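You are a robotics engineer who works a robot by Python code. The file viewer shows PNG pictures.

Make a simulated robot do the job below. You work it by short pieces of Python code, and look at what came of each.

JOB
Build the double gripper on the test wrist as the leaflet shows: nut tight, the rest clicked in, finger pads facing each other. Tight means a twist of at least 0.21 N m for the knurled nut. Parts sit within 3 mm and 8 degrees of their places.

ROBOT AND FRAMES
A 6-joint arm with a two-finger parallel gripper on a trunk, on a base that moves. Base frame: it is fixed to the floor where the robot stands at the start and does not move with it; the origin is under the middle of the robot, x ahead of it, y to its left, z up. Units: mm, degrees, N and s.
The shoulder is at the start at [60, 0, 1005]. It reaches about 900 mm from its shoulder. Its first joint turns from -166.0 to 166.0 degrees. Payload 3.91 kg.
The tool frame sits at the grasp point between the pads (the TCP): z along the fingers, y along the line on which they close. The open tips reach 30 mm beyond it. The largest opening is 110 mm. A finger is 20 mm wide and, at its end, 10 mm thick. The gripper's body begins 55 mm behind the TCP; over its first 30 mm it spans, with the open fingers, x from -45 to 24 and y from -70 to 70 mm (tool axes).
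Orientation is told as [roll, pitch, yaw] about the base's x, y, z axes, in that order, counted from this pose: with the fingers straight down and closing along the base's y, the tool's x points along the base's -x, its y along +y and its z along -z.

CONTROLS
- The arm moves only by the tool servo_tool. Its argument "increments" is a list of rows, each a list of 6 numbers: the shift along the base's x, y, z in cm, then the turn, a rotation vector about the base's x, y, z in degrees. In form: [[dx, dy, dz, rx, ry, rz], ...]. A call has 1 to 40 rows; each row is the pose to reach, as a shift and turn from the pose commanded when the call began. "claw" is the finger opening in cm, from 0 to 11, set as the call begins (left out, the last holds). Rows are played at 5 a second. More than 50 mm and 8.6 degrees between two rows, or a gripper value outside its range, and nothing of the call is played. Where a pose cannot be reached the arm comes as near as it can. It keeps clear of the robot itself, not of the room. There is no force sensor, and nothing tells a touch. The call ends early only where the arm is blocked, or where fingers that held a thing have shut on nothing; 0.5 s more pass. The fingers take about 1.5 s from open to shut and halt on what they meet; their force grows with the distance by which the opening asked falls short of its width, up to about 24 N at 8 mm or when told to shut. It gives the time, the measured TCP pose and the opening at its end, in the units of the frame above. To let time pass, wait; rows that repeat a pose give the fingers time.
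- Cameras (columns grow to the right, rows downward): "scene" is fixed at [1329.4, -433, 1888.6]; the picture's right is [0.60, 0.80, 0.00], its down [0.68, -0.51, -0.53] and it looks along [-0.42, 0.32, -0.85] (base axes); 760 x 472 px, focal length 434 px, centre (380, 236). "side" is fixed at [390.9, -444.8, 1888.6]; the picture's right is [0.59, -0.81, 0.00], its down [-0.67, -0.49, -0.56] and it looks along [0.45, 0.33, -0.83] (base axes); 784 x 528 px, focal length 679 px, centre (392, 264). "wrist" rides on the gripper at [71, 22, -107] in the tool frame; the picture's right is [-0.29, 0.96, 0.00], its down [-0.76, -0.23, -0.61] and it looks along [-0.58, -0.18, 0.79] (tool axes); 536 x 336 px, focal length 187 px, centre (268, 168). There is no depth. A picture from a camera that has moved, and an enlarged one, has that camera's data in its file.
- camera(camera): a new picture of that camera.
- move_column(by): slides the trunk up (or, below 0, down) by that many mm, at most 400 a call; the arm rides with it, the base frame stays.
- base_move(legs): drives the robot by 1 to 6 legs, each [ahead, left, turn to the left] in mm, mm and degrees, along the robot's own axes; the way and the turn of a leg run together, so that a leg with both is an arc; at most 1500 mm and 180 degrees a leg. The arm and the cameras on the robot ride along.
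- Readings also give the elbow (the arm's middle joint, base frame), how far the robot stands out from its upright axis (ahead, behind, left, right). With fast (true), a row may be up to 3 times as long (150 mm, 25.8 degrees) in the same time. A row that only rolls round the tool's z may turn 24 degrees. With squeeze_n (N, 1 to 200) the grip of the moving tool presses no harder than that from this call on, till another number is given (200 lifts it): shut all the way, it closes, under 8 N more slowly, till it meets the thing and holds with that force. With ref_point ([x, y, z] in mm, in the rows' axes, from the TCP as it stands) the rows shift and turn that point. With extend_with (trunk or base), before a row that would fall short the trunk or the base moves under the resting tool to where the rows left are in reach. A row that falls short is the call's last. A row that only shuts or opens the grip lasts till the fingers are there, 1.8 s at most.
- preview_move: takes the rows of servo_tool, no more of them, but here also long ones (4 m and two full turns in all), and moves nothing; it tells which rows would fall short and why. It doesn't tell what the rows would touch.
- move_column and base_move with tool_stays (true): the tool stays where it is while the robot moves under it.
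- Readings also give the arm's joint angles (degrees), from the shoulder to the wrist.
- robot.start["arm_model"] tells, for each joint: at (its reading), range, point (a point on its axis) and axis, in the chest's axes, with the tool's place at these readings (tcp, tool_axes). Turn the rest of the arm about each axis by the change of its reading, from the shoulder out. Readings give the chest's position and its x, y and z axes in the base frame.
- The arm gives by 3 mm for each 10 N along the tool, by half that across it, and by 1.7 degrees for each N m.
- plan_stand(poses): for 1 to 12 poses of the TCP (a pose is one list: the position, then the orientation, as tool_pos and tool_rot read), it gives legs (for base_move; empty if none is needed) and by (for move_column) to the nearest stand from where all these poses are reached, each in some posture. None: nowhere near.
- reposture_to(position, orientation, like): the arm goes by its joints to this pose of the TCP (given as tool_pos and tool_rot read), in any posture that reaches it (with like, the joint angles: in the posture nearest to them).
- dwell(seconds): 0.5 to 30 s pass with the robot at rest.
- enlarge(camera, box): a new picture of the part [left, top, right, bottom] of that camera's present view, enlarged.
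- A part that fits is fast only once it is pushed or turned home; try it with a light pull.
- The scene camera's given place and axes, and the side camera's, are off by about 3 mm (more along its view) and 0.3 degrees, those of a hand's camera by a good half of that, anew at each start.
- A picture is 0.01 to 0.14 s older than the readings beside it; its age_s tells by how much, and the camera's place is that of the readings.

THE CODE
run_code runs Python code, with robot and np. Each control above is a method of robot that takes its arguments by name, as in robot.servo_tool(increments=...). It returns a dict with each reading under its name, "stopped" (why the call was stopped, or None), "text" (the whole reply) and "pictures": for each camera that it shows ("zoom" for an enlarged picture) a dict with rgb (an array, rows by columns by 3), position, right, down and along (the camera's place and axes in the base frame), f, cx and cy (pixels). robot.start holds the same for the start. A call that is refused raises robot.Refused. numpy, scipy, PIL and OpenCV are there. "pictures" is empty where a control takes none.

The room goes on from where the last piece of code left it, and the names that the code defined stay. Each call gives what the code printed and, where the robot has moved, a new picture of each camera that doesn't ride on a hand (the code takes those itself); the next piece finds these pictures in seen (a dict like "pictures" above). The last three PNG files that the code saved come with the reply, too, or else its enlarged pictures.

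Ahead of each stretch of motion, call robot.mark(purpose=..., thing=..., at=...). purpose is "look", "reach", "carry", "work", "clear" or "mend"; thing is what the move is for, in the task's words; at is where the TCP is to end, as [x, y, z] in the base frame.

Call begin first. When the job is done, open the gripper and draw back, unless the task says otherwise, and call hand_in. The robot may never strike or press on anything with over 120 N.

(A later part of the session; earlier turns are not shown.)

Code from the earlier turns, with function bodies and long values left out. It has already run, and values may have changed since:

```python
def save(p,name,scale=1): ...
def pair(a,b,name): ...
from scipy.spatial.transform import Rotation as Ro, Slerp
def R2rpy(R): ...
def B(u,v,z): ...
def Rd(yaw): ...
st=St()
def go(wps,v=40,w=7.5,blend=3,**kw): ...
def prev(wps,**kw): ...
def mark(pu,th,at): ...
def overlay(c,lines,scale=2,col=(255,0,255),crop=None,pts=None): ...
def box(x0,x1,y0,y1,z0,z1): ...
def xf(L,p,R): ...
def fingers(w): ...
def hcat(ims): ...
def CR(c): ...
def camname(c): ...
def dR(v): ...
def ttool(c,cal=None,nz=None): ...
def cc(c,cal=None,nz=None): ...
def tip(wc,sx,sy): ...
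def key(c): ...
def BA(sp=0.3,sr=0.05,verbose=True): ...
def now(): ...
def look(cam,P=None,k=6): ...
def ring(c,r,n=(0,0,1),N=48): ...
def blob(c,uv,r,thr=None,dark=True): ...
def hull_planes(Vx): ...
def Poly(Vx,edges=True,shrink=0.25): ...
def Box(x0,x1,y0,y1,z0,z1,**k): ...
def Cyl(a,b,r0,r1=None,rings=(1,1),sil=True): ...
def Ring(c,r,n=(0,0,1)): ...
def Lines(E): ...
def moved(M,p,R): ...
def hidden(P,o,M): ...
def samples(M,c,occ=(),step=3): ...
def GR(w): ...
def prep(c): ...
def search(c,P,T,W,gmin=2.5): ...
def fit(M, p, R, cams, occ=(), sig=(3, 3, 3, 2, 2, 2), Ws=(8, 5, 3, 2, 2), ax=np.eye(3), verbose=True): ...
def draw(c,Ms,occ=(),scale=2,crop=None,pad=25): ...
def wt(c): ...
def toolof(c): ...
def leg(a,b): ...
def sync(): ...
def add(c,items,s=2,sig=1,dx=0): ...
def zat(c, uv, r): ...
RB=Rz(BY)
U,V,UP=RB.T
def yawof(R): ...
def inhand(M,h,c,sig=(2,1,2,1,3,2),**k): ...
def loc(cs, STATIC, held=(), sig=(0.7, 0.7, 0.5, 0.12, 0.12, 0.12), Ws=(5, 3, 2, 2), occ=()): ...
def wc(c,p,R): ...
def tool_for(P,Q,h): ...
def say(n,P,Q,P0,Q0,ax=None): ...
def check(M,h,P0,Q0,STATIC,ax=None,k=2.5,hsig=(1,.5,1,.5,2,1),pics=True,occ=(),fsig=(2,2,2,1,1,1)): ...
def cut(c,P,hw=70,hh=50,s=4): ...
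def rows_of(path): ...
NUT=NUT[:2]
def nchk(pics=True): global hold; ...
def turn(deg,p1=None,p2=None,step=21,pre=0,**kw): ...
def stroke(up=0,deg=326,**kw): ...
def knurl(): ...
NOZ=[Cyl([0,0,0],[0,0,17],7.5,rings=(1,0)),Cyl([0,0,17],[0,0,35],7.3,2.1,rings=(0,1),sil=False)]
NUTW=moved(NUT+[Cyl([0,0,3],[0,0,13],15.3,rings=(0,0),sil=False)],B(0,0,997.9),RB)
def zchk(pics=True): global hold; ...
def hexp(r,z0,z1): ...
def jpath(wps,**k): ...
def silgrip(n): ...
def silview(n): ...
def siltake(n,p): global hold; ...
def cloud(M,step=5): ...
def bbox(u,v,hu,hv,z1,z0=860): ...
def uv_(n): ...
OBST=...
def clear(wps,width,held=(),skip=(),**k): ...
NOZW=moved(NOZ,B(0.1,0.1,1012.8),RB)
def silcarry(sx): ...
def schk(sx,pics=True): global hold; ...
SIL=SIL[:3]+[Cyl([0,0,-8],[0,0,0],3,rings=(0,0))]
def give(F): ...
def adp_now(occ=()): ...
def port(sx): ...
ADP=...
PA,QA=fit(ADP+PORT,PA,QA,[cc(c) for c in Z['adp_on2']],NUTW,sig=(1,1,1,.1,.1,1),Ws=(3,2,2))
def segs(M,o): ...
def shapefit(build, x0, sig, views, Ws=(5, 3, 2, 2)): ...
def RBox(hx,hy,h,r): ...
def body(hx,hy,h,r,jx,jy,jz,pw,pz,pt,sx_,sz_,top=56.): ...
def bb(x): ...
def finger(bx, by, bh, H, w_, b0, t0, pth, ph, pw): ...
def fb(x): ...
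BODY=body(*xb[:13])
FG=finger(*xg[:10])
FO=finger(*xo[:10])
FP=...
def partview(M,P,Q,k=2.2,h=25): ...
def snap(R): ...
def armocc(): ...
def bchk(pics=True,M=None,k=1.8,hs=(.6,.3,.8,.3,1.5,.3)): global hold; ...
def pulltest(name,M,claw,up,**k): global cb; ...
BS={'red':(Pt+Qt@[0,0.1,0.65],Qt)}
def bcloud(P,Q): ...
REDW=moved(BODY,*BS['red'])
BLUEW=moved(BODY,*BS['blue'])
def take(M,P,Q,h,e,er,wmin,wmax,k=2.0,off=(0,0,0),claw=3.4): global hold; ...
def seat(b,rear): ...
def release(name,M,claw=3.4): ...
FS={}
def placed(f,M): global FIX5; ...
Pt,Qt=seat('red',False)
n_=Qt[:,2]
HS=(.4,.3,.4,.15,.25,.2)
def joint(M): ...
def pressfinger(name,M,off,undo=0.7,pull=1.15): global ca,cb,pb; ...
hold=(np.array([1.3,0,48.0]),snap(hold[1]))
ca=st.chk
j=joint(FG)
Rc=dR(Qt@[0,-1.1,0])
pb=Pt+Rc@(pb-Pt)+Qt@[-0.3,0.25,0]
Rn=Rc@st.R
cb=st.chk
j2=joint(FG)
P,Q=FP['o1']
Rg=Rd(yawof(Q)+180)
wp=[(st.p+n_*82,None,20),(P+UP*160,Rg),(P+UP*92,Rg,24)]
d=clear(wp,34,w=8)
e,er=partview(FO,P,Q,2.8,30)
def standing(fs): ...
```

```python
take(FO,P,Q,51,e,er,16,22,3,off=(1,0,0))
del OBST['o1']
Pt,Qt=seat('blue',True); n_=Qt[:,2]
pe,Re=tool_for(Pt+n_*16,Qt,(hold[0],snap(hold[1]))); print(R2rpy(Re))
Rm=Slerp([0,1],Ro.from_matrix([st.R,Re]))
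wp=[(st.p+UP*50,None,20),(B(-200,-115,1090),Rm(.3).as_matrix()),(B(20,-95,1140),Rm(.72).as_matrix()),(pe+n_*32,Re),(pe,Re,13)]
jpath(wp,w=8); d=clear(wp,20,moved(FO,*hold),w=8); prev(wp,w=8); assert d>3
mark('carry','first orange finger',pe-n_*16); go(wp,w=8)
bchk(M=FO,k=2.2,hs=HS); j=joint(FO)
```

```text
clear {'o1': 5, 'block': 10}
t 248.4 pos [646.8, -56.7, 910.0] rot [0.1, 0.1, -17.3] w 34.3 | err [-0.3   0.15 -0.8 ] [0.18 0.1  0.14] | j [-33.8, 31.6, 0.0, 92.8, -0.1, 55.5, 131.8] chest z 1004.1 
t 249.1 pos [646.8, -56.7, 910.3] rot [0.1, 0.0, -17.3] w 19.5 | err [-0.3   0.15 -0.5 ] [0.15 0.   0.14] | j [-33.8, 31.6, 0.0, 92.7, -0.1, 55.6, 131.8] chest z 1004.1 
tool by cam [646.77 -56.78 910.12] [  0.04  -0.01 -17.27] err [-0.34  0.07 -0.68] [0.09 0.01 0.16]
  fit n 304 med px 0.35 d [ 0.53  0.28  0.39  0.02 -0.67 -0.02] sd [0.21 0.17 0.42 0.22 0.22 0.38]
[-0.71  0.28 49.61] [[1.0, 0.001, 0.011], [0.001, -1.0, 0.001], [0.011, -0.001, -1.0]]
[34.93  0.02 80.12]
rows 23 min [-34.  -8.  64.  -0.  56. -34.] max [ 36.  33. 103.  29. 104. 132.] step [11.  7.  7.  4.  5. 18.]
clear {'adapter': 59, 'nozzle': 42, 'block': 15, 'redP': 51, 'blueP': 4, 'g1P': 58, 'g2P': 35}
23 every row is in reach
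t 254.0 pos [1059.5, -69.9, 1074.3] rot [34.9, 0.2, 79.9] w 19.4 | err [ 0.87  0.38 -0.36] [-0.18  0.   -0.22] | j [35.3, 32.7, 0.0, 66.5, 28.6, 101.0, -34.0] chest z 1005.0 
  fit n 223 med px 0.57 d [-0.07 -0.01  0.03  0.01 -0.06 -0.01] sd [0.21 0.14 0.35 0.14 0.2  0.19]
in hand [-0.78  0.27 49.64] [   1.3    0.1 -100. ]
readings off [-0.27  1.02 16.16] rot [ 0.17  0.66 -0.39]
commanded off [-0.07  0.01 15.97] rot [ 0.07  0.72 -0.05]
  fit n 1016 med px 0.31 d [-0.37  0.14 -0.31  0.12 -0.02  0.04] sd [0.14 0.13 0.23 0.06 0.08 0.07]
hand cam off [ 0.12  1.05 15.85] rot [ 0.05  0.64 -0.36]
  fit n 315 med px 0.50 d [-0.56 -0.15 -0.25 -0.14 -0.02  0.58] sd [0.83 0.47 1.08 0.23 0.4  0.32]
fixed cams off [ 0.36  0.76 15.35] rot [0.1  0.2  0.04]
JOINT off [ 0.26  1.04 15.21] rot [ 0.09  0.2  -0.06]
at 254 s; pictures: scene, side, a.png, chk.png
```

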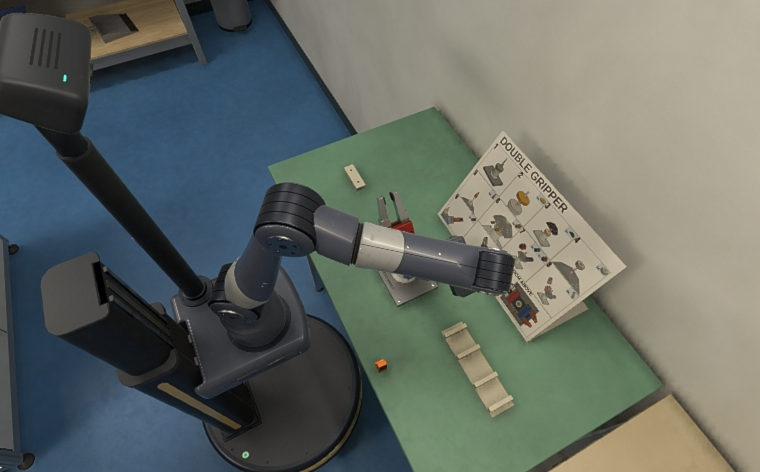

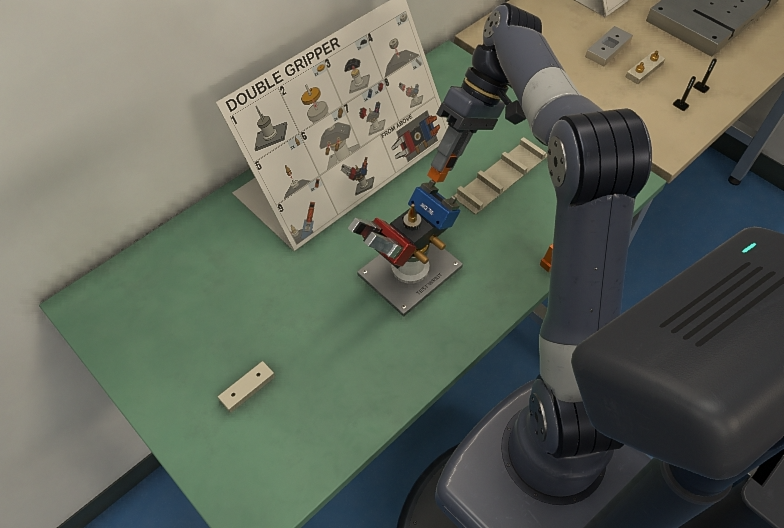

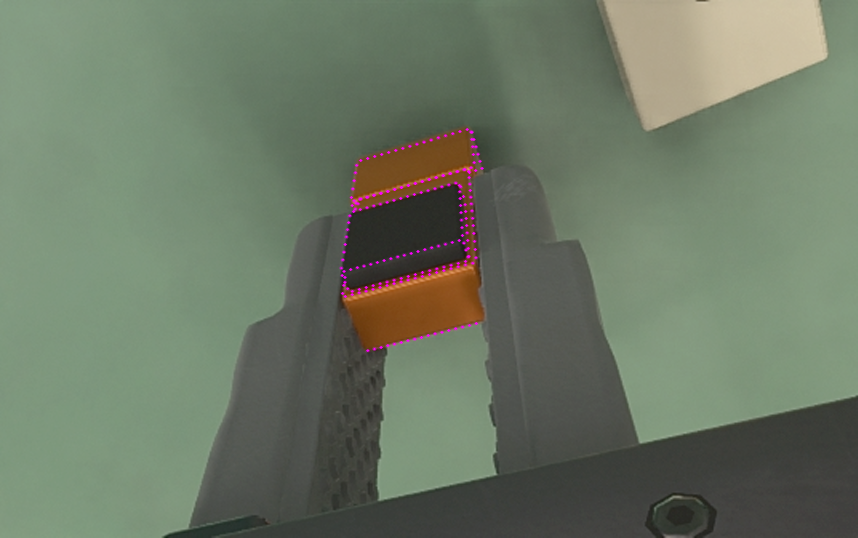

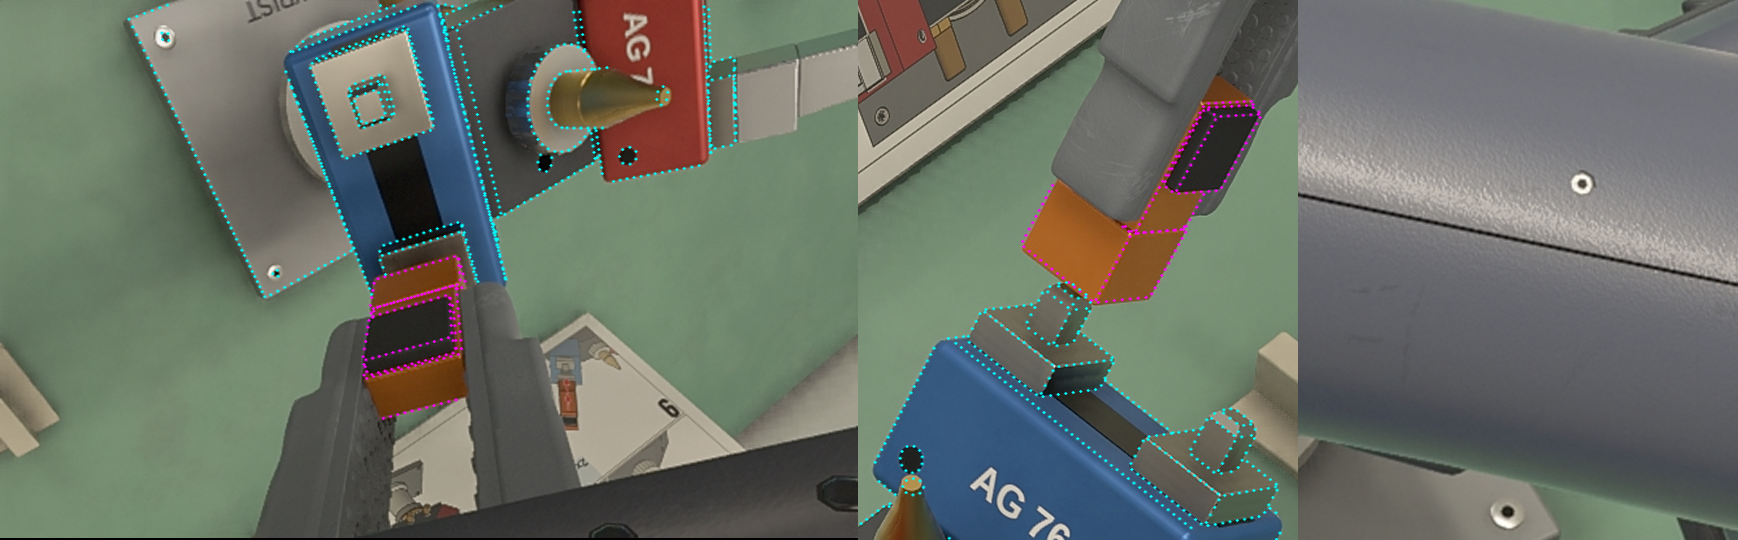

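```python
def pressfinger(name,M,off,undo=0.7,pull=0.25):
    global pb,ca,cb
    off=np.array(off,float); pb=st.p-Qt@off+n_*0.5
    mark('work',name,pb)
    go([(pb+n_*13,None,2.5),(pb,None,3.5),(pb-n_*8.5,None,2.5)],blend=1)
    bchk(M=M,k=2.2,hs=HS); ca=st.chk; j=joint(M)
    if j[2]>1.2: return None
    lat=Qt[:,1]*off[1]*undo
    go([(pb-n_*1.5+lat,None,3),(pb+n_*pull+lat,None,0.8)],blend=1)
    bchk(False,M=M,k=2.2,hs=HS); cb=st.chk; j2=joint(M); print('PULL moved',j2-j)
    if abs(j2[2]-j[2])<0.35:
        go([(pb-n_*0.7+lat*.6,None,2)],blend=1); return release(name,M)
a=pressfinger('first orange finger',FO,[0.2,0.9,15.5])
```

```text
t 256.0 pos [1050.2, -68.2, 1063.9] rot [35.0, 0.0, 80.2] w 19.5 | err [ 5.52 -0.54  7.99] [0.03 0.07 0.08] | j [34.2, 32.4, 0.0, 69.1, 28.7, 98.4, -34.5] chest z 1003.9 
  fit n 223 med px 0.51 d [-0.06  0.01  0.02  0.01 -0.03 -0.01] sd [0.2  0.14 0.35 0.14 0.19 0.19]
in hand [-0.83  0.28 49.67] [   1.3    0.1 -100. ]
readings off [-0.68 -0.44  1.74] rot [0.13 0.72 0.02]
commanded off [-0.33 -0.9  -7.56] rot [ 0.08  0.75 -0.04]
  fit n 1042 med px 0.38 d [-0.39  0.54 -0.67  0.07  0.03 -0.06] sd [0.12 0.12 0.22 0.06 0.08 0.07]
hand cam off [-0.32  0.04  1.08] rot [ 0.06  0.75 -0.04]
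  fit n 312 med px 0.51 d [-0.45 -0.13 -0.26 -0.09 -0.12  0.46] sd [0.82 0.47 1.08 0.23 0.41 0.31]
fixed cams off [-0.12 -0.16  0.62] rot [0.2  0.44 0.3 ]
JOINT off [-0.29  0.14  0.52] rot [0.18 0.46 0.21]
t 257.3 pos [1050.2, -68.2, 1063.9] rot [34.9, 0.0, 80.2] w 19.4 | err [0.07 0.4  1.18] [ 0.02 -0.03  0.08] | j [34.4, 32.5, 0.0, 68.9, 28.7, 98.6, -34.6] chest z 1004.8 
  fit n 222 med px 0.50 d [-0.05 -0.02  0.02  0.01 -0.02 -0.01] sd [0.2  0.15 0.35 0.14 0.19 0.19]
in hand [-0.89  0.26 49.68] [   1.3    0.2 -100. ]
readings off [-0.72 -0.4   1.75] rot [0.18 0.7  0.04]
commanded off [-0.38 -0.25  1.18] rot [ 0.09  0.77 -0.04]
  fit n 1041 med px 0.42 d [-0.38  0.54 -0.65  0.11 -0.   -0.01] sd [0.12 0.12 0.23 0.06 0.08 0.07]
hand cam off [-0.34  0.05  1.1 ] rot [0.07 0.7  0.02]
  fit n 312 med px 0.50 d [-0.5  -0.18 -0.25 -0.14 -0.11  0.47] sd [0.82 0.47 1.08 0.23 0.41 0.31]
fixed cams off [-0.08 -0.19  0.63] rot [0.2  0.33 0.34]
JOINT off [-0.29  0.16  0.52] rot [0.2  0.37 0.25]
PULL moved [-0.    0.02 -0.  ]
t 257.8 pos [1050.2, -68.2, 1063.9] rot [34.9, 0.0, 80.2] w 19.4 | err [0.81 0.27 1.81] [ 0.02 -0.03  0.08] | j [34.4, 32.5, 0.0, 69.0, 28.7, 98.6, -34.6] chest z 1004.9 
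t 258.5 pos [1050.3, -67.2, 1061.7] rot [34.9, 0.1, 80.2] w 34.1 | err [ 0.91  1.27 -0.39] [-0.08 -0.02  0.08] | j [34.4, 32.6, 0.0, 69.0, 28.7, 98.5, -34.7] chest z 1004.9 
  fit n 912 med px 0.37 d [-1.08  0.02 -0.54  0.13 -0.02 -0.03] sd [0.12 0.12 0.23 0.06 0.09 0.08]
hand sprang by [-0.1   0.51 -0.87]
  fit n 613 med px 0.43 d [-0.2  -0.07 -0.59  0.05 -0.23  0.79] sd [0.15 0.12 0.14 0.22 0.29 0.3 ]
released off [-0.24  0.23  0.51] rot [0.29 0.32 0.72]
at 259 s; pictures: scene, side, chk.png, b.png
```

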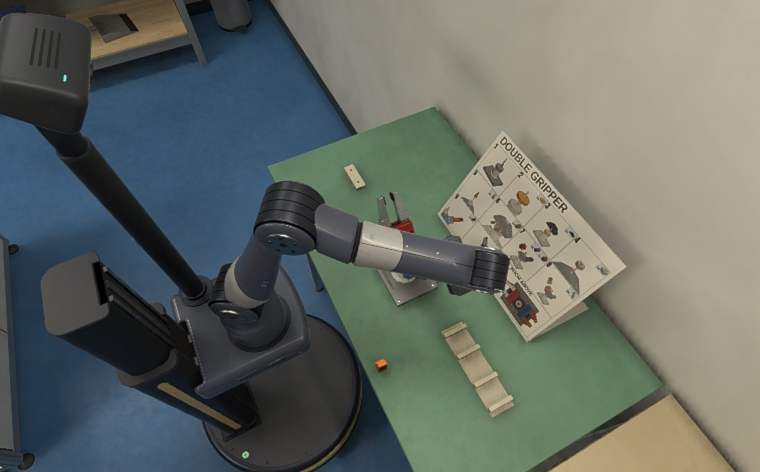

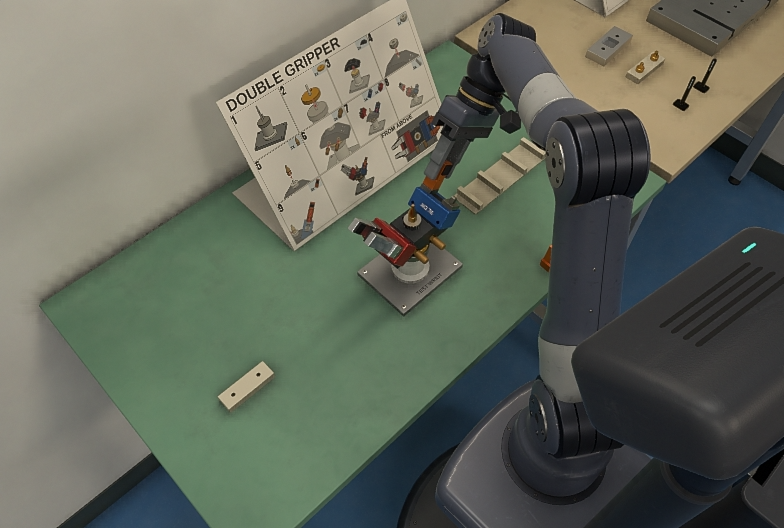

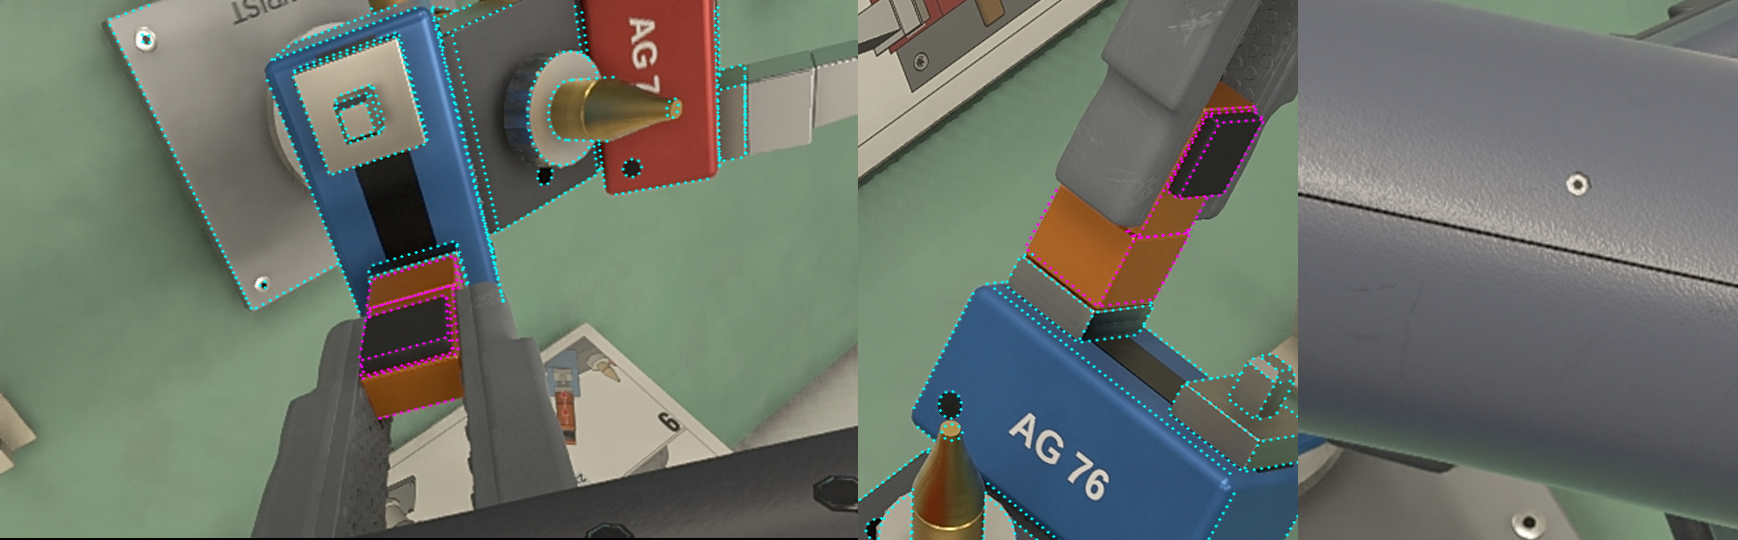

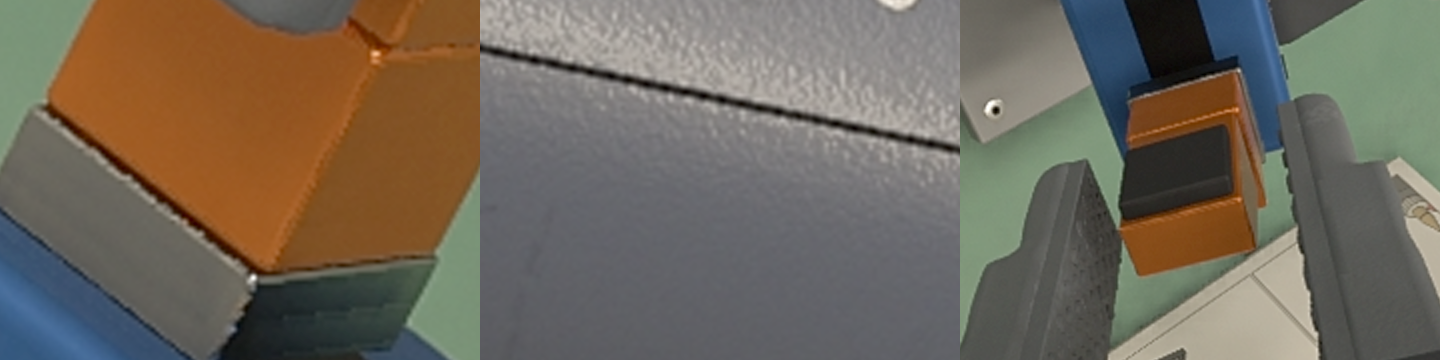

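```python
placed('o1',FO)
P,Q=FP['o2']; Rg=Rd(yawof(Q))
wp=[(st.p+n_*55,None,20),(P+UP*170,Rg),(P+UP*92,Rg,26)]
jpath(wp,w=8); d=clear(wp,34,w=8); prev(wp,w=8); assert d>3
mark('reach','second orange finger',P+UP*50); go(wp,w=8)
e,er=partview(FO,P,Q,2.8,30)
standing(['g1','g2','o1'])
```

```text
rows 22 min [ 34.  10.  63.  -0.  57. -34.] max [ 49.  33. 107.  29. 104.  45.] step [1. 3. 4. 3. 4. 7.]
clear {'adapter': 67, 'nozzle': 36, 'o2': 12, 'blueP': 13, 'o1P': 5}
22 every row is in reach
t 263.3 pos [1110.8, -271.8, 953.4] rot [0.1, 0.2, -13.1] w 34.1 | err [ 0.32 -1.48  1.1 ] [ 0.14  0.17 -0.09] | j [49.5, 15.5, 0.0, 106.9, 0.3, 57.6, 44.0] chest z 1004.9 
tool by cam [1111.24 -271.04  953.21] [  0.02   0.26 -13.04] err [ 0.75 -0.72  0.91] [ 0.07  0.25 -0.02]
  fit n 269 med px 0.23 d [-0.25  0.43  0.04  0.01  0.01  0.1 ] sd [0.28 0.16 0.51 0.11 0.11 0.32]
tool by part [ 0.42 -1.08  0.96] [0.08 0.24 0.08]
g1 off [-0.05  0.18  0.01] rot [ 0.23 -0.11  0.24]
g2 off [ 0.11 -0.07  0.16] rot [-0.18  0.19  0.16]
o1 off [ 0.08 -0.15 -0.04] rot [-0.34 -0.47  0.46]
at 263 s; pictures: scene, side, a.png, b.png
```

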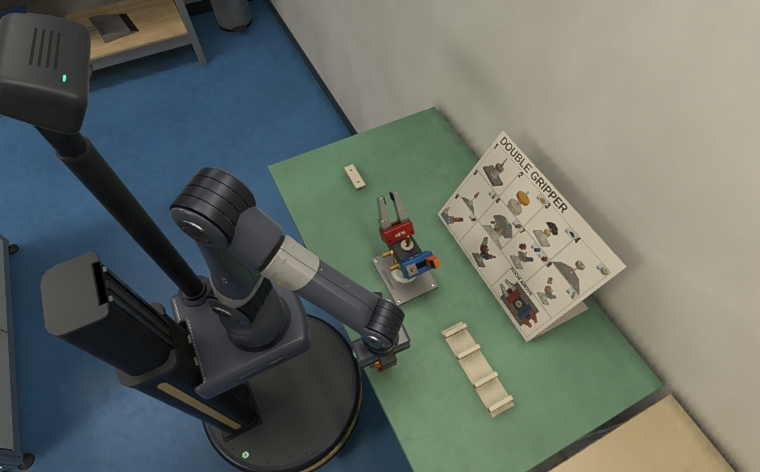

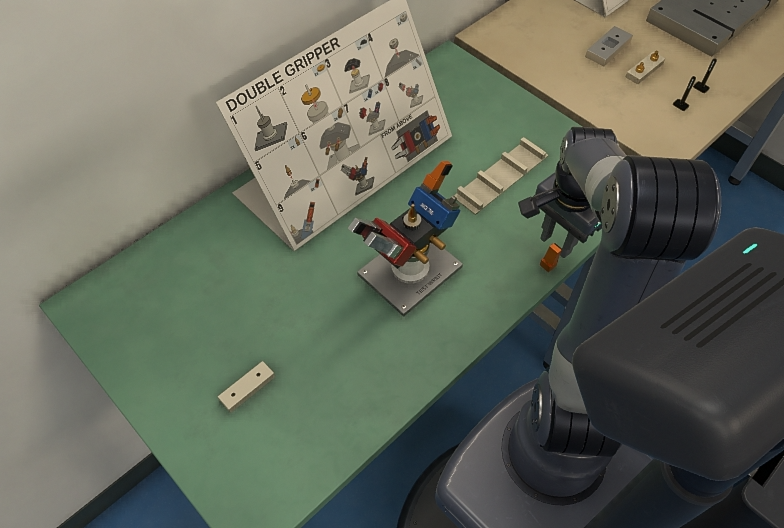

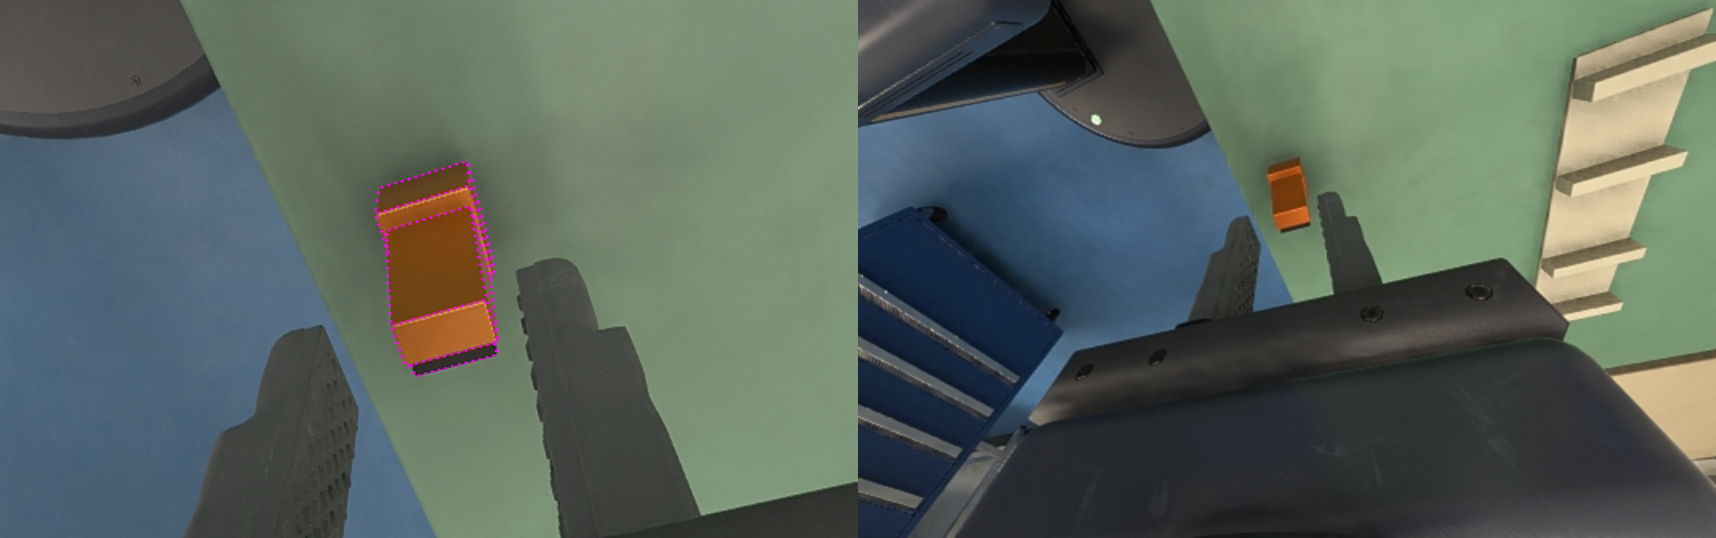

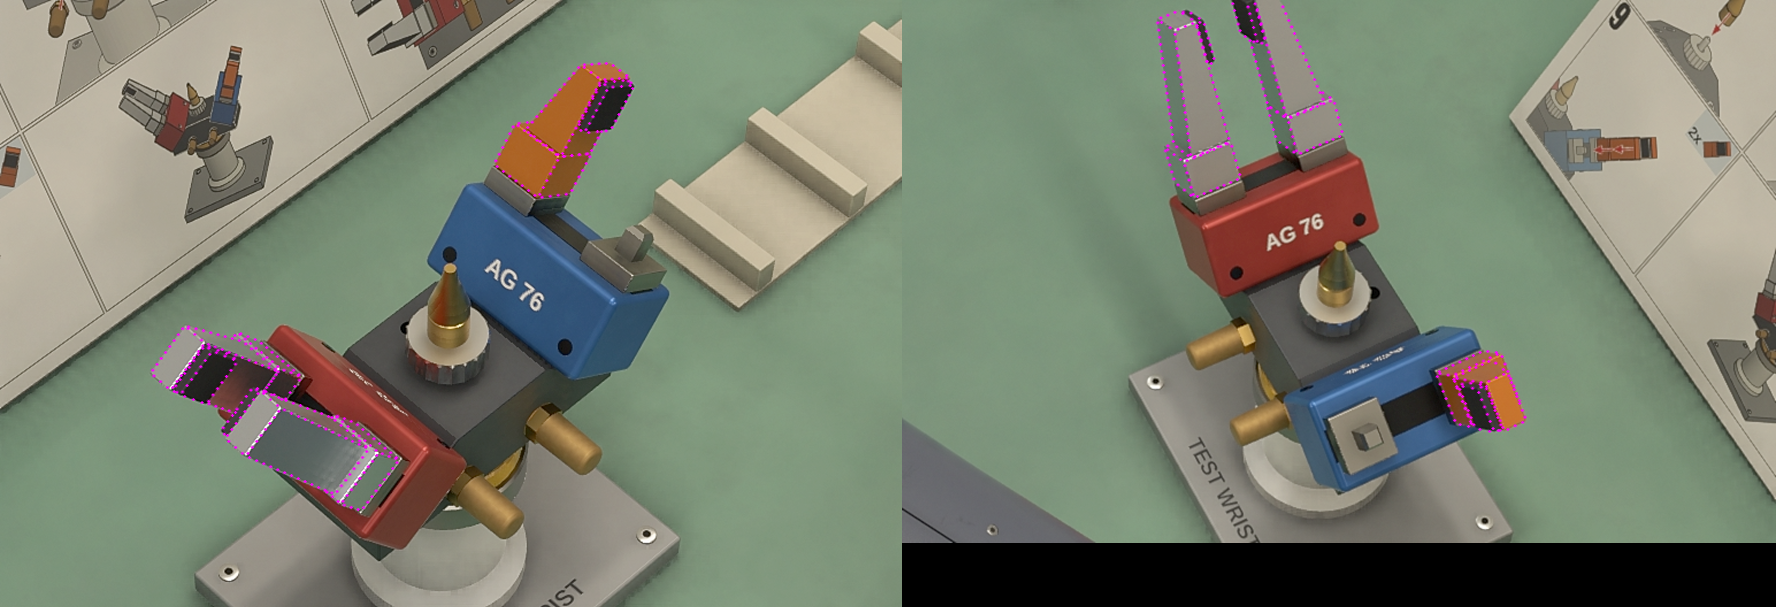

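```python
take(FO,P,Q,50.5,e,er,16,22,3,off=(1,0,0))
del OBST['o2']
Pt,Qt=seat('blue',False); n_=Qt[:,2]
pe,Re=tool_for(Pt+n_*16,Qt,(hold[0],snap(hold[1]))); print(R2rpy(Re))
Rm=Slerp([0,1],Ro.from_matrix([st.R,Re]))
wp=[(st.p+UP*45,None,20),(B(165,-105,1080),Rm(.55).as_matrix()),(pe+n_*30-V*5,Re),(pe,Re,13)]
jpath(wp,w=8); d=clear(wp,20,moved(FO,*hold),w=8); prev(wp,w=8); assert d>3
mark('carry','second orange finger',pe-n_*16); go(wp,w=8)
bchk(M=FO,k=2.2,hs=HS); j=joint(FO)
```

```text
clear {'o2': 5, 'silR': 69, 'blueP': 64}
t 265.3 pos [1111.2, -269.2, 910.3] rot [0.1, 0.2, -13.1] w 34.1 | err [0.16 0.26 0.  ] [ 0.2   0.34 -0.03] | j [49.3, 20.6, 0.0, 109.7, 0.3, 49.7, 44.2] chest z 1004.9 
t 266.1 pos [1110.4, -269.0, 910.0] rot [-0.1, -0.3, -13.1] w 19.2 | err [-0.64  0.46 -0.3 ] [-0.11 -0.1  -0.03] | j [48.9, 20.4, 0.0, 109.8, -0.3, 49.6, 44.9] chest z 1004.9 
tool by cam [1110.65 -268.92  910.08] [ -0.1   -0.25 -13.04] err [-0.39  0.54 -0.22] [-0.1  -0.05  0.02]
  fit n 170 med px 0.26 d [ 0.71  0.27  0.55  0.07 -0.49 -0.02] sd [0.2  0.17 0.41 0.34 0.27 0.4 ]
[ 0.77  0.27 49.74] [[-1.0, 0.001, 0.004], [0.001, 1.0, -0.001], [-0.004, -0.001, -1.0]]
[34.93  0.02 80.12]
rows 20 min [ 38.  13.  73.  -0.  50. -38.] max [ 50.  27. 110.  27. 103.  45.] step [2. 2. 3. 3. 5. 8.]
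clear {'adapter': 60, 'nozzle': 42, 'silR': 68, 'blueP': 4, 'o1P': 19}
20 every row is in reach
t 270.4 pos [1049.9, -114.8, 1075.1] rot [35.1, -0.1, 80.0] w 19.1 | err [-0.82  1.32  0.32] [ 0.15  0.15 -0.12] | j [38.5, 27.0, 0.0, 75.0, 27.5, 100.0, -38.4] chest z 1004.9 
  fit n 125 med px 0.45 d [ 0.06  0.04  0.03  0.01 -0.   -0.  ] sd [0.21 0.18 0.33 0.15 0.23 0.2 ]
in hand [ 0.83  0.31 49.77] [   0.4   -0.  -100. ]
readings off [ 1.07  1.13 15.82] rot [ 0.16 -0.35  0.01]
commanded off [-0.06  0.04 15.97] rot [ 0.03 -0.24  0.05]
  fit n 1036 med px 0.29 d [-0.64  0.76 -0.36  0.05 -0.04  0.03] sd [0.19 0.19 0.26 0.07 0.07 0.07]
hand cam off [ 0.39  0.42 15.45] rot [ 0.21 -0.3   0.04]
  fit n 165 med px 0.58 d [-0.73  0.27 -0.46 -0.04 -0.03  0.09] sd [0.85 0.45 1.14 0.41 0.45 0.33]
fixed cams off [ 0.52  0.78 14.64] rot [ 0.17 -0.22  0.09]
JOINT off [ 0.78  0.34 14.5 ] rot [ 0.19 -0.11  0.12]
at 270 s; pictures: scene, side, a.png, chk.png
```

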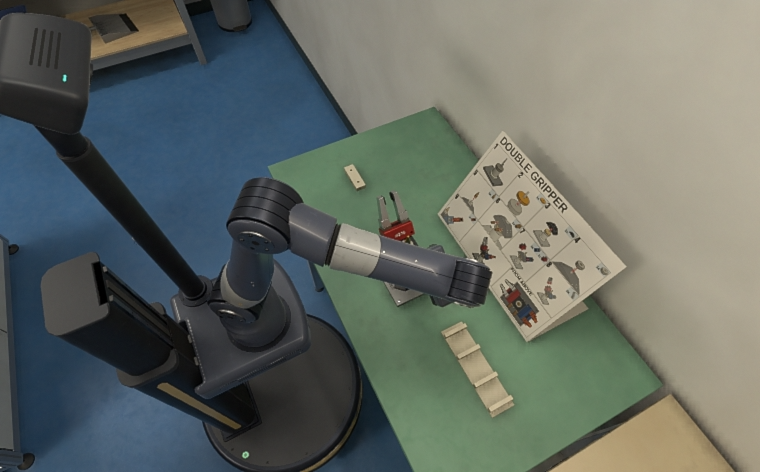

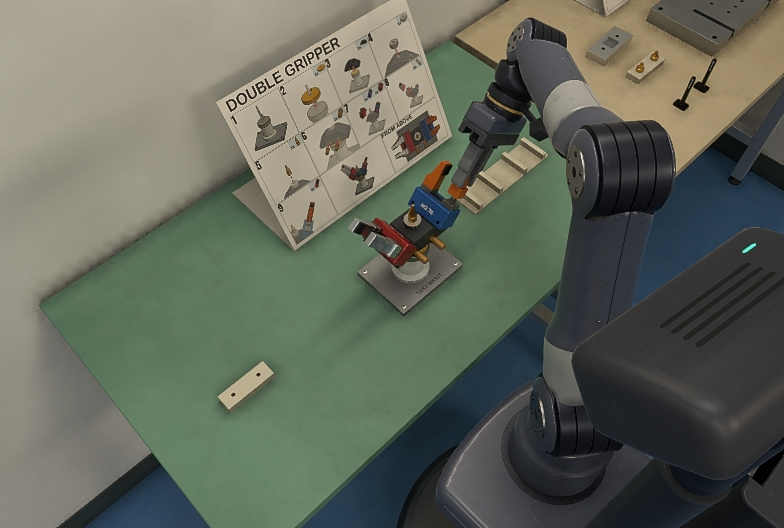

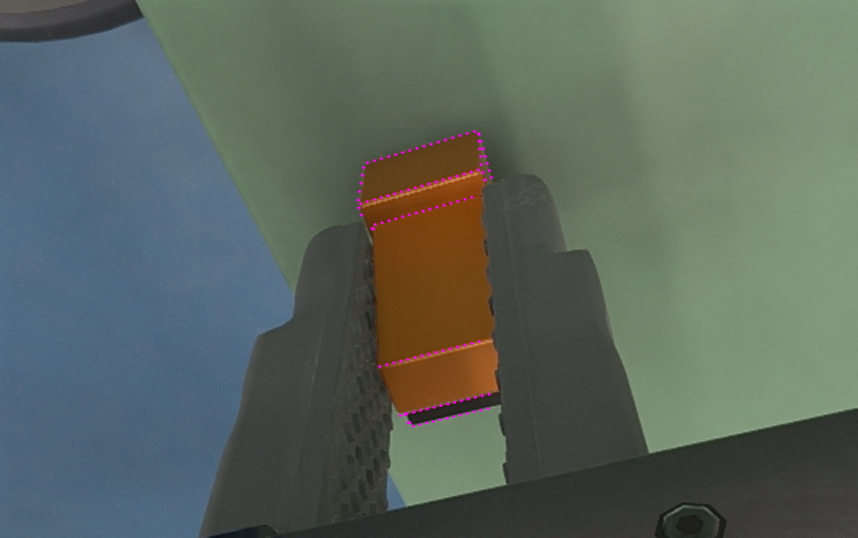

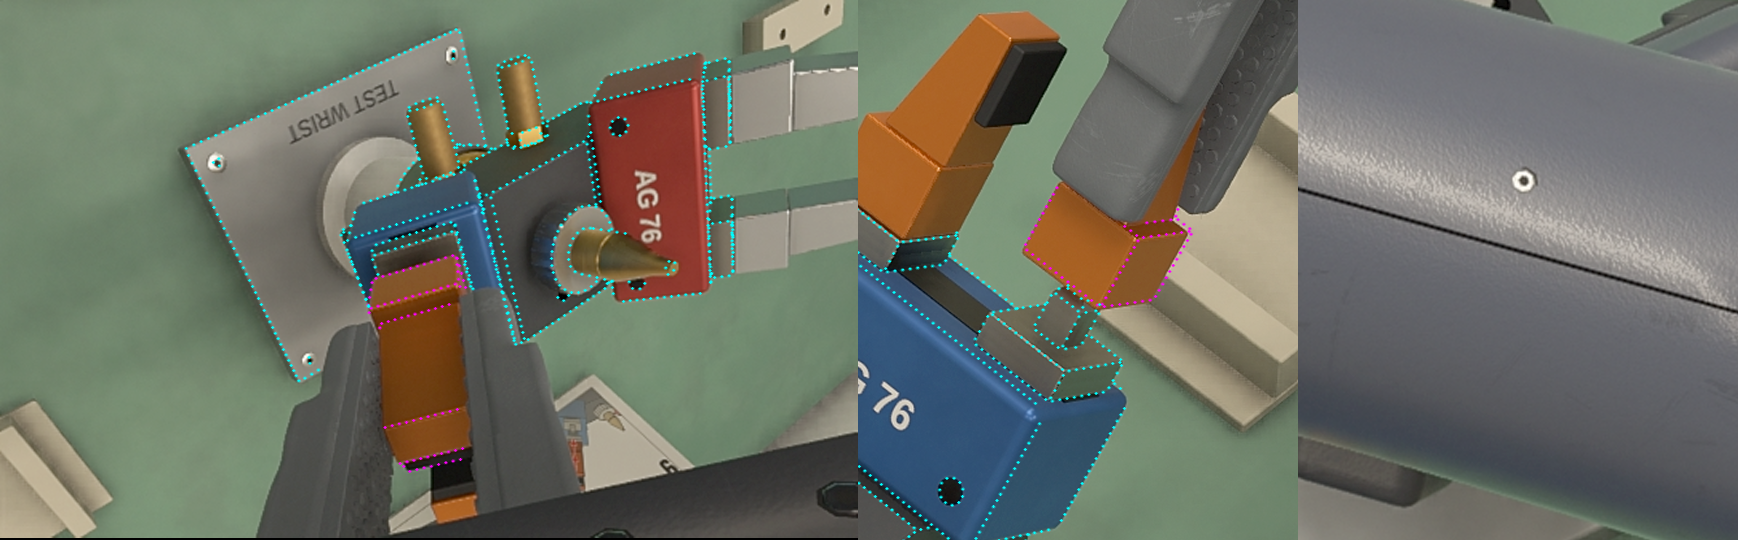

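```python
a=pressfinger('second orange finger',FO,[0.45,0.4,15.0],pull=0.55)
```

```text
t 272.5 pos [1041.2, -114.3, 1063.8] rot [35.1, -0.5, 79.9] w 19.4 | err [3.21 0.07 8.1 ] [ 0.54  0.08 -0.22] | j [37.7, 26.5, 0.0, 77.9, 27.8, 97.2, -38.9] chest z 1004.5 
  fit n 124 med px 0.44 d [-0.01 -0.01 -0.02  0.   -0.01 -0.  ] sd [0.22 0.19 0.33 0.15 0.22 0.2 ]
in hand [ 0.82  0.3  49.75] [   0.4   -0.  -100. ]
readings off [-0.17  1.16  1.71] rot [ 0.1  -0.75  0.11]
commanded off [-0.5  -0.37 -7.02] rot [ 0.02 -0.25  0.05]
  fit n 1053 med px 0.30 d [ 0.09  1.04 -0.43  0.01 -0.03  0.  ] sd [0.18 0.18 0.25 0.07 0.07 0.06]
hand cam off [-0.1   0.14  1.27] rot [ 0.11 -0.71  0.12]
  fit n 161 med px 0.49 d [-0.59  0.14 -0.44 -0.07 -0.09  0.23] sd [0.83 0.45 1.14 0.41 0.45 0.34]
fixed cams off [-0.07  0.38  0.57] rot [ 0.01 -0.53  0.28]
JOINT off [ 0.21 -0.    0.49] rot [ 0.06 -0.52  0.25]
t 273.7 pos [1041.2, -114.2, 1063.8] rot [35.0, -0.3, 79.9] w 19.2 | err [-1.67  1.02  0.52] [ 0.33  0.01 -0.22] | j [37.9, 26.6, 0.0, 77.6, 27.7, 97.5, -38.9] chest z 1003.6 
  fit n 125 med px 0.33 d [-0.07 -0.05 -0.09  0.    0.01 -0.01] sd [0.21 0.18 0.33 0.15 0.22 0.2 ]
in hand [ 0.75  0.25 49.66] [   0.4   -0.  -100. ]
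readings off [0.31 0.95 1.81] rot [ 0.08 -0.56  0.08]
commanded off [-0.43 -0.14  2.12] rot [ 0.02 -0.24  0.06]
  fit n 1049 med px 0.32 d [-0.24  0.88 -0.73  0.01  0.07  0.02] sd [0.17 0.18 0.25 0.07 0.07 0.06]
hand cam off [0.14 0.08 1.07] rot [ 0.1  -0.64  0.1 ]
  fit n 135 med px 0.51 d [-0.44  0.05 -0.33 -0.09 -0.08  0.26] sd [0.84 0.45 1.15 0.43 0.46 0.41]
fixed cams off [0.12 0.25 0.55] rot [ 0.01 -0.43  0.27]
JOINT off [ 0.26 -0.01  0.47] rot [ 0.03 -0.36  0.23]
PULL moved [ 0.05 -0.01 -0.02]
t 274.2 pos [1041.2, -114.2, 1063.8] rot [35.0, -0.3, 79.9] w 19.2 | err [-1.05  0.91  1.61] [ 0.33  0.01 -0.22] | j [37.8, 26.6, 0.0, 77.7, 27.7, 97.4, -38.9] chest z 1003.7 
t 274.8 pos [1040.9, -114.3, 1063.4] rot [35.3, 0.2, 80.4] w 34.1 | err [-1.35  0.81  1.21] [-0.11  0.4   0.28] | j [37.7, 27.0, 0.0, 77.4, 27.5, 98.0, -39.0] chest z 1003.7 
  fit n 1034 med px 0.30 d [ 0.12  1.05 -0.37  0.03  0.05  0.03] sd [0.17 0.16 0.24 0.07 0.07 0.07]
hand sprang by [-0.14 -0.18 -0.54]
  fit n 434 med px 0.48 d [-0.24 -0.09 -0.44 -0.47  0.    0.32] sd [0.15 0.15 0.17 0.43 0.31 0.36]
released off [0.02 0.01 0.59] rot [ 0.02 -0.07  0.09]
at 275 s; pictures: scene, side, chk.png, b.png
```

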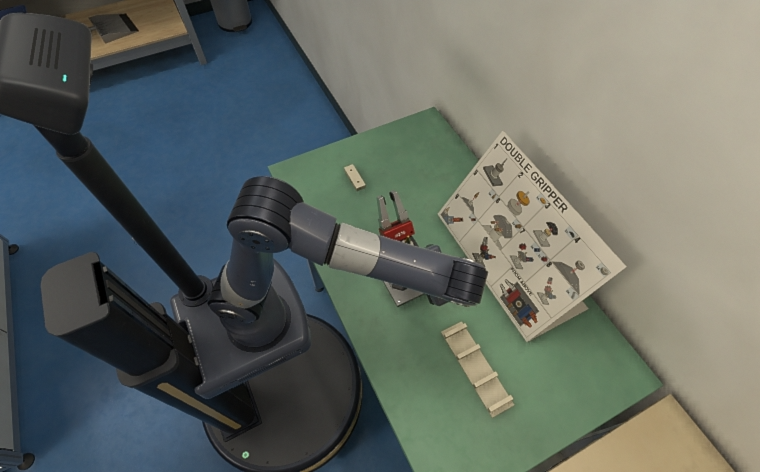

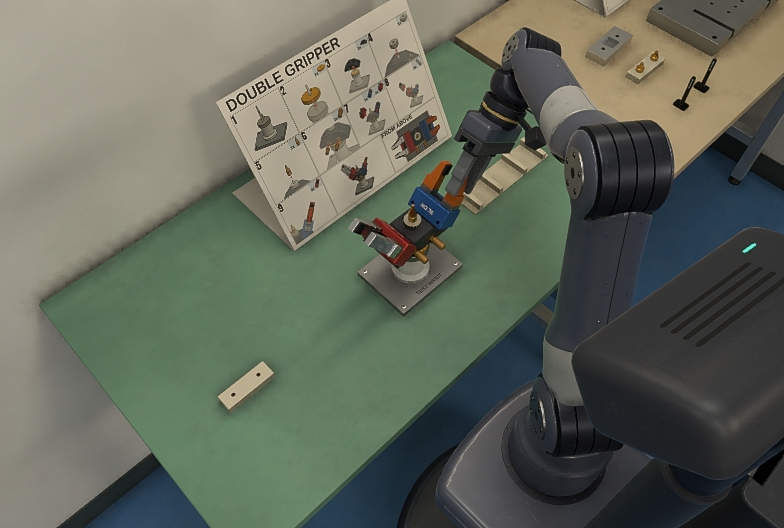

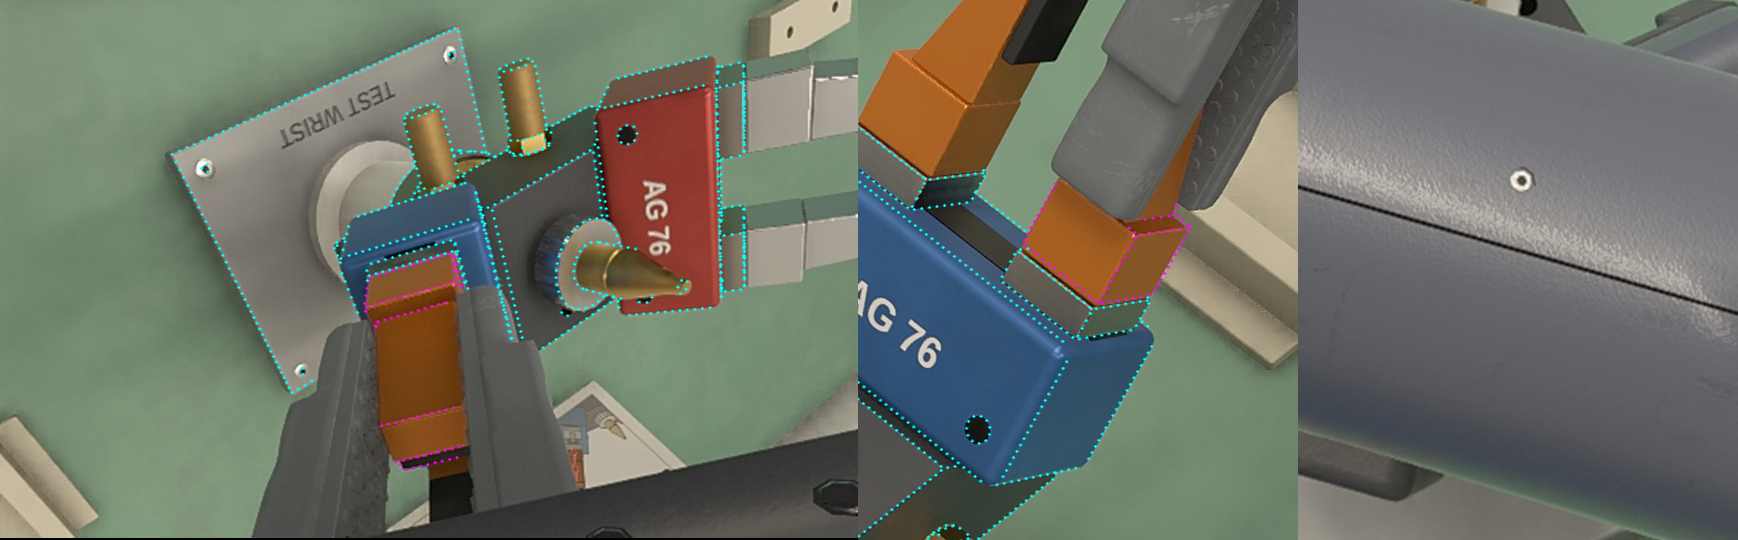

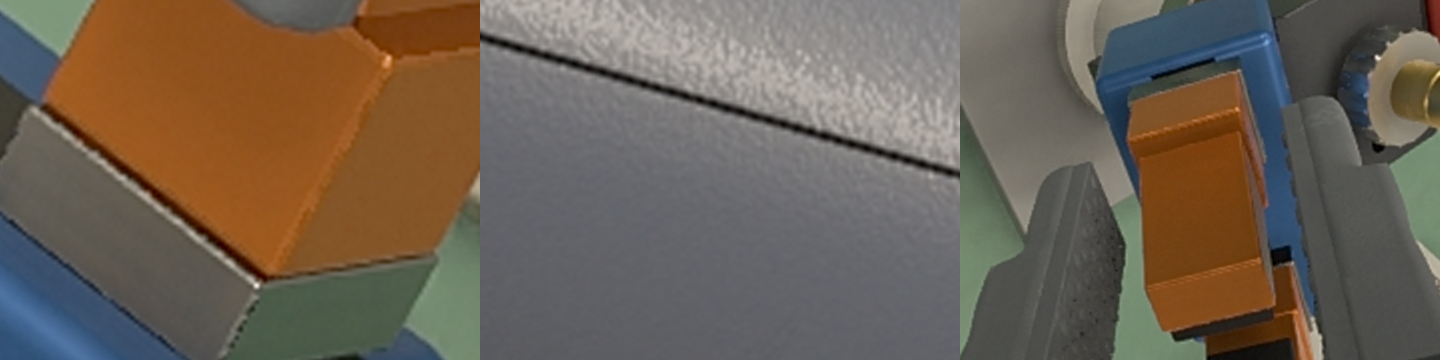

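```python
placed('o2',FO)
pe=B(20,-165,1150)
wp=[(st.p+n_*55,None,20),(pe,Rd(80))]
jpath(wp,w=8); d=clear(wp,60,w=8); prev(wp,w=8); assert d>3
mark('clear','double gripper',pe); go(wp,w=8,claw=6.0)
standing(['g1','g2','o1','o2'])
cs=[cc(look(n,B(0,0,1005))) for n in('side','scene')]
FW=[s for f in FS for s in moved(FG if f[0]=='g' else FO,*FS[f])]; AW=moved(ADP,PA,QA)
Q0=np.c_[-QA[:,2],QA[:,0],-QA[:,1]]
parts={'adapter':(ADP,PA,QA),'nut':(NUT,B(0,0,997.9),RB),'nozzle':(NOZ,B(0.1,0.1,1012.8),RB),'silR':(SIL[:3],port(1),Q0),'silL':(SIL[:3],port(-1),Q0),'red':(BODY,*BS['red']),'blue':(BODY,*BS['blue'])}
for n,(M,P,Q) in parts.items():
    occ=FW+[s for m,x in parts.items() if m!=n for s in moved(*x)]
    a=fit(M,P,Q,cs,occ,sig=(1.5,1.5,2,2,2,2),Ws=(5,3,2,2),verbose=False); say(n,*a,P,Q,RB)
pair(*cs,'c.png')
```

```text
rows 11 min [ 21. -11.  72.  -0.  95. -39.] max [ 39.  27.  96.  27. 103. -20.] step [4. 8. 6. 6. 3. 4.]
clear {'adapter': 68, 'nozzle': 35, 'blueP': 23, 'o1P': 23, 'o2P': 17}
11 every row is in reach
t 277.5 pos [944.2, -241.2, 1150.2] rot [0.1, 0.2, 79.8] w 60.4 | err [1.06 0.37 0.2 ] [-0.18  0.13 -0.2 ] | j [21.0, -11.3, 0.0, 96.2, 0.1, 95.3, -20.2] chest z 1003.7 
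g1 off [-0.08  0.13  0.02] rot [ 0.17 -0.08  0.23]
g2 off [ 0.09 -0.07  0.17] rot [-0.2   0.21  0.1 ]
o1 off [ 0.03 -0.14 -0.02] rot [-0.32 -0.37  0.51]
o2 off [-0.06  0.19  0.08] rot [0.62 0.32 0.72]
adapter off [-0.16 -0.09 -0.01] rot [-0.11  0.22  0.08]
nut off [0.06 0.16 0.9 ] rot [ 0.14  0.06 -0.06]
nozzle off [-0.05 -0.08  0.92] rot [-0.92  0.02 -0.01]
silR off [-0.05 -0.14  0.34] rot [0.79 0.08 0.13]
silL off [-0.   -0.27  0.47] rot [0.66 0.05 0.15]
red off [ 0.01 -0.05  0.17] rot [-0.   -0.15 -0.08]
blue off [-0.22 -0.13  0.32] rot [-0.17  0.56  0.03]
at 277 s; pictures: scene, side, b.png, c.png
```

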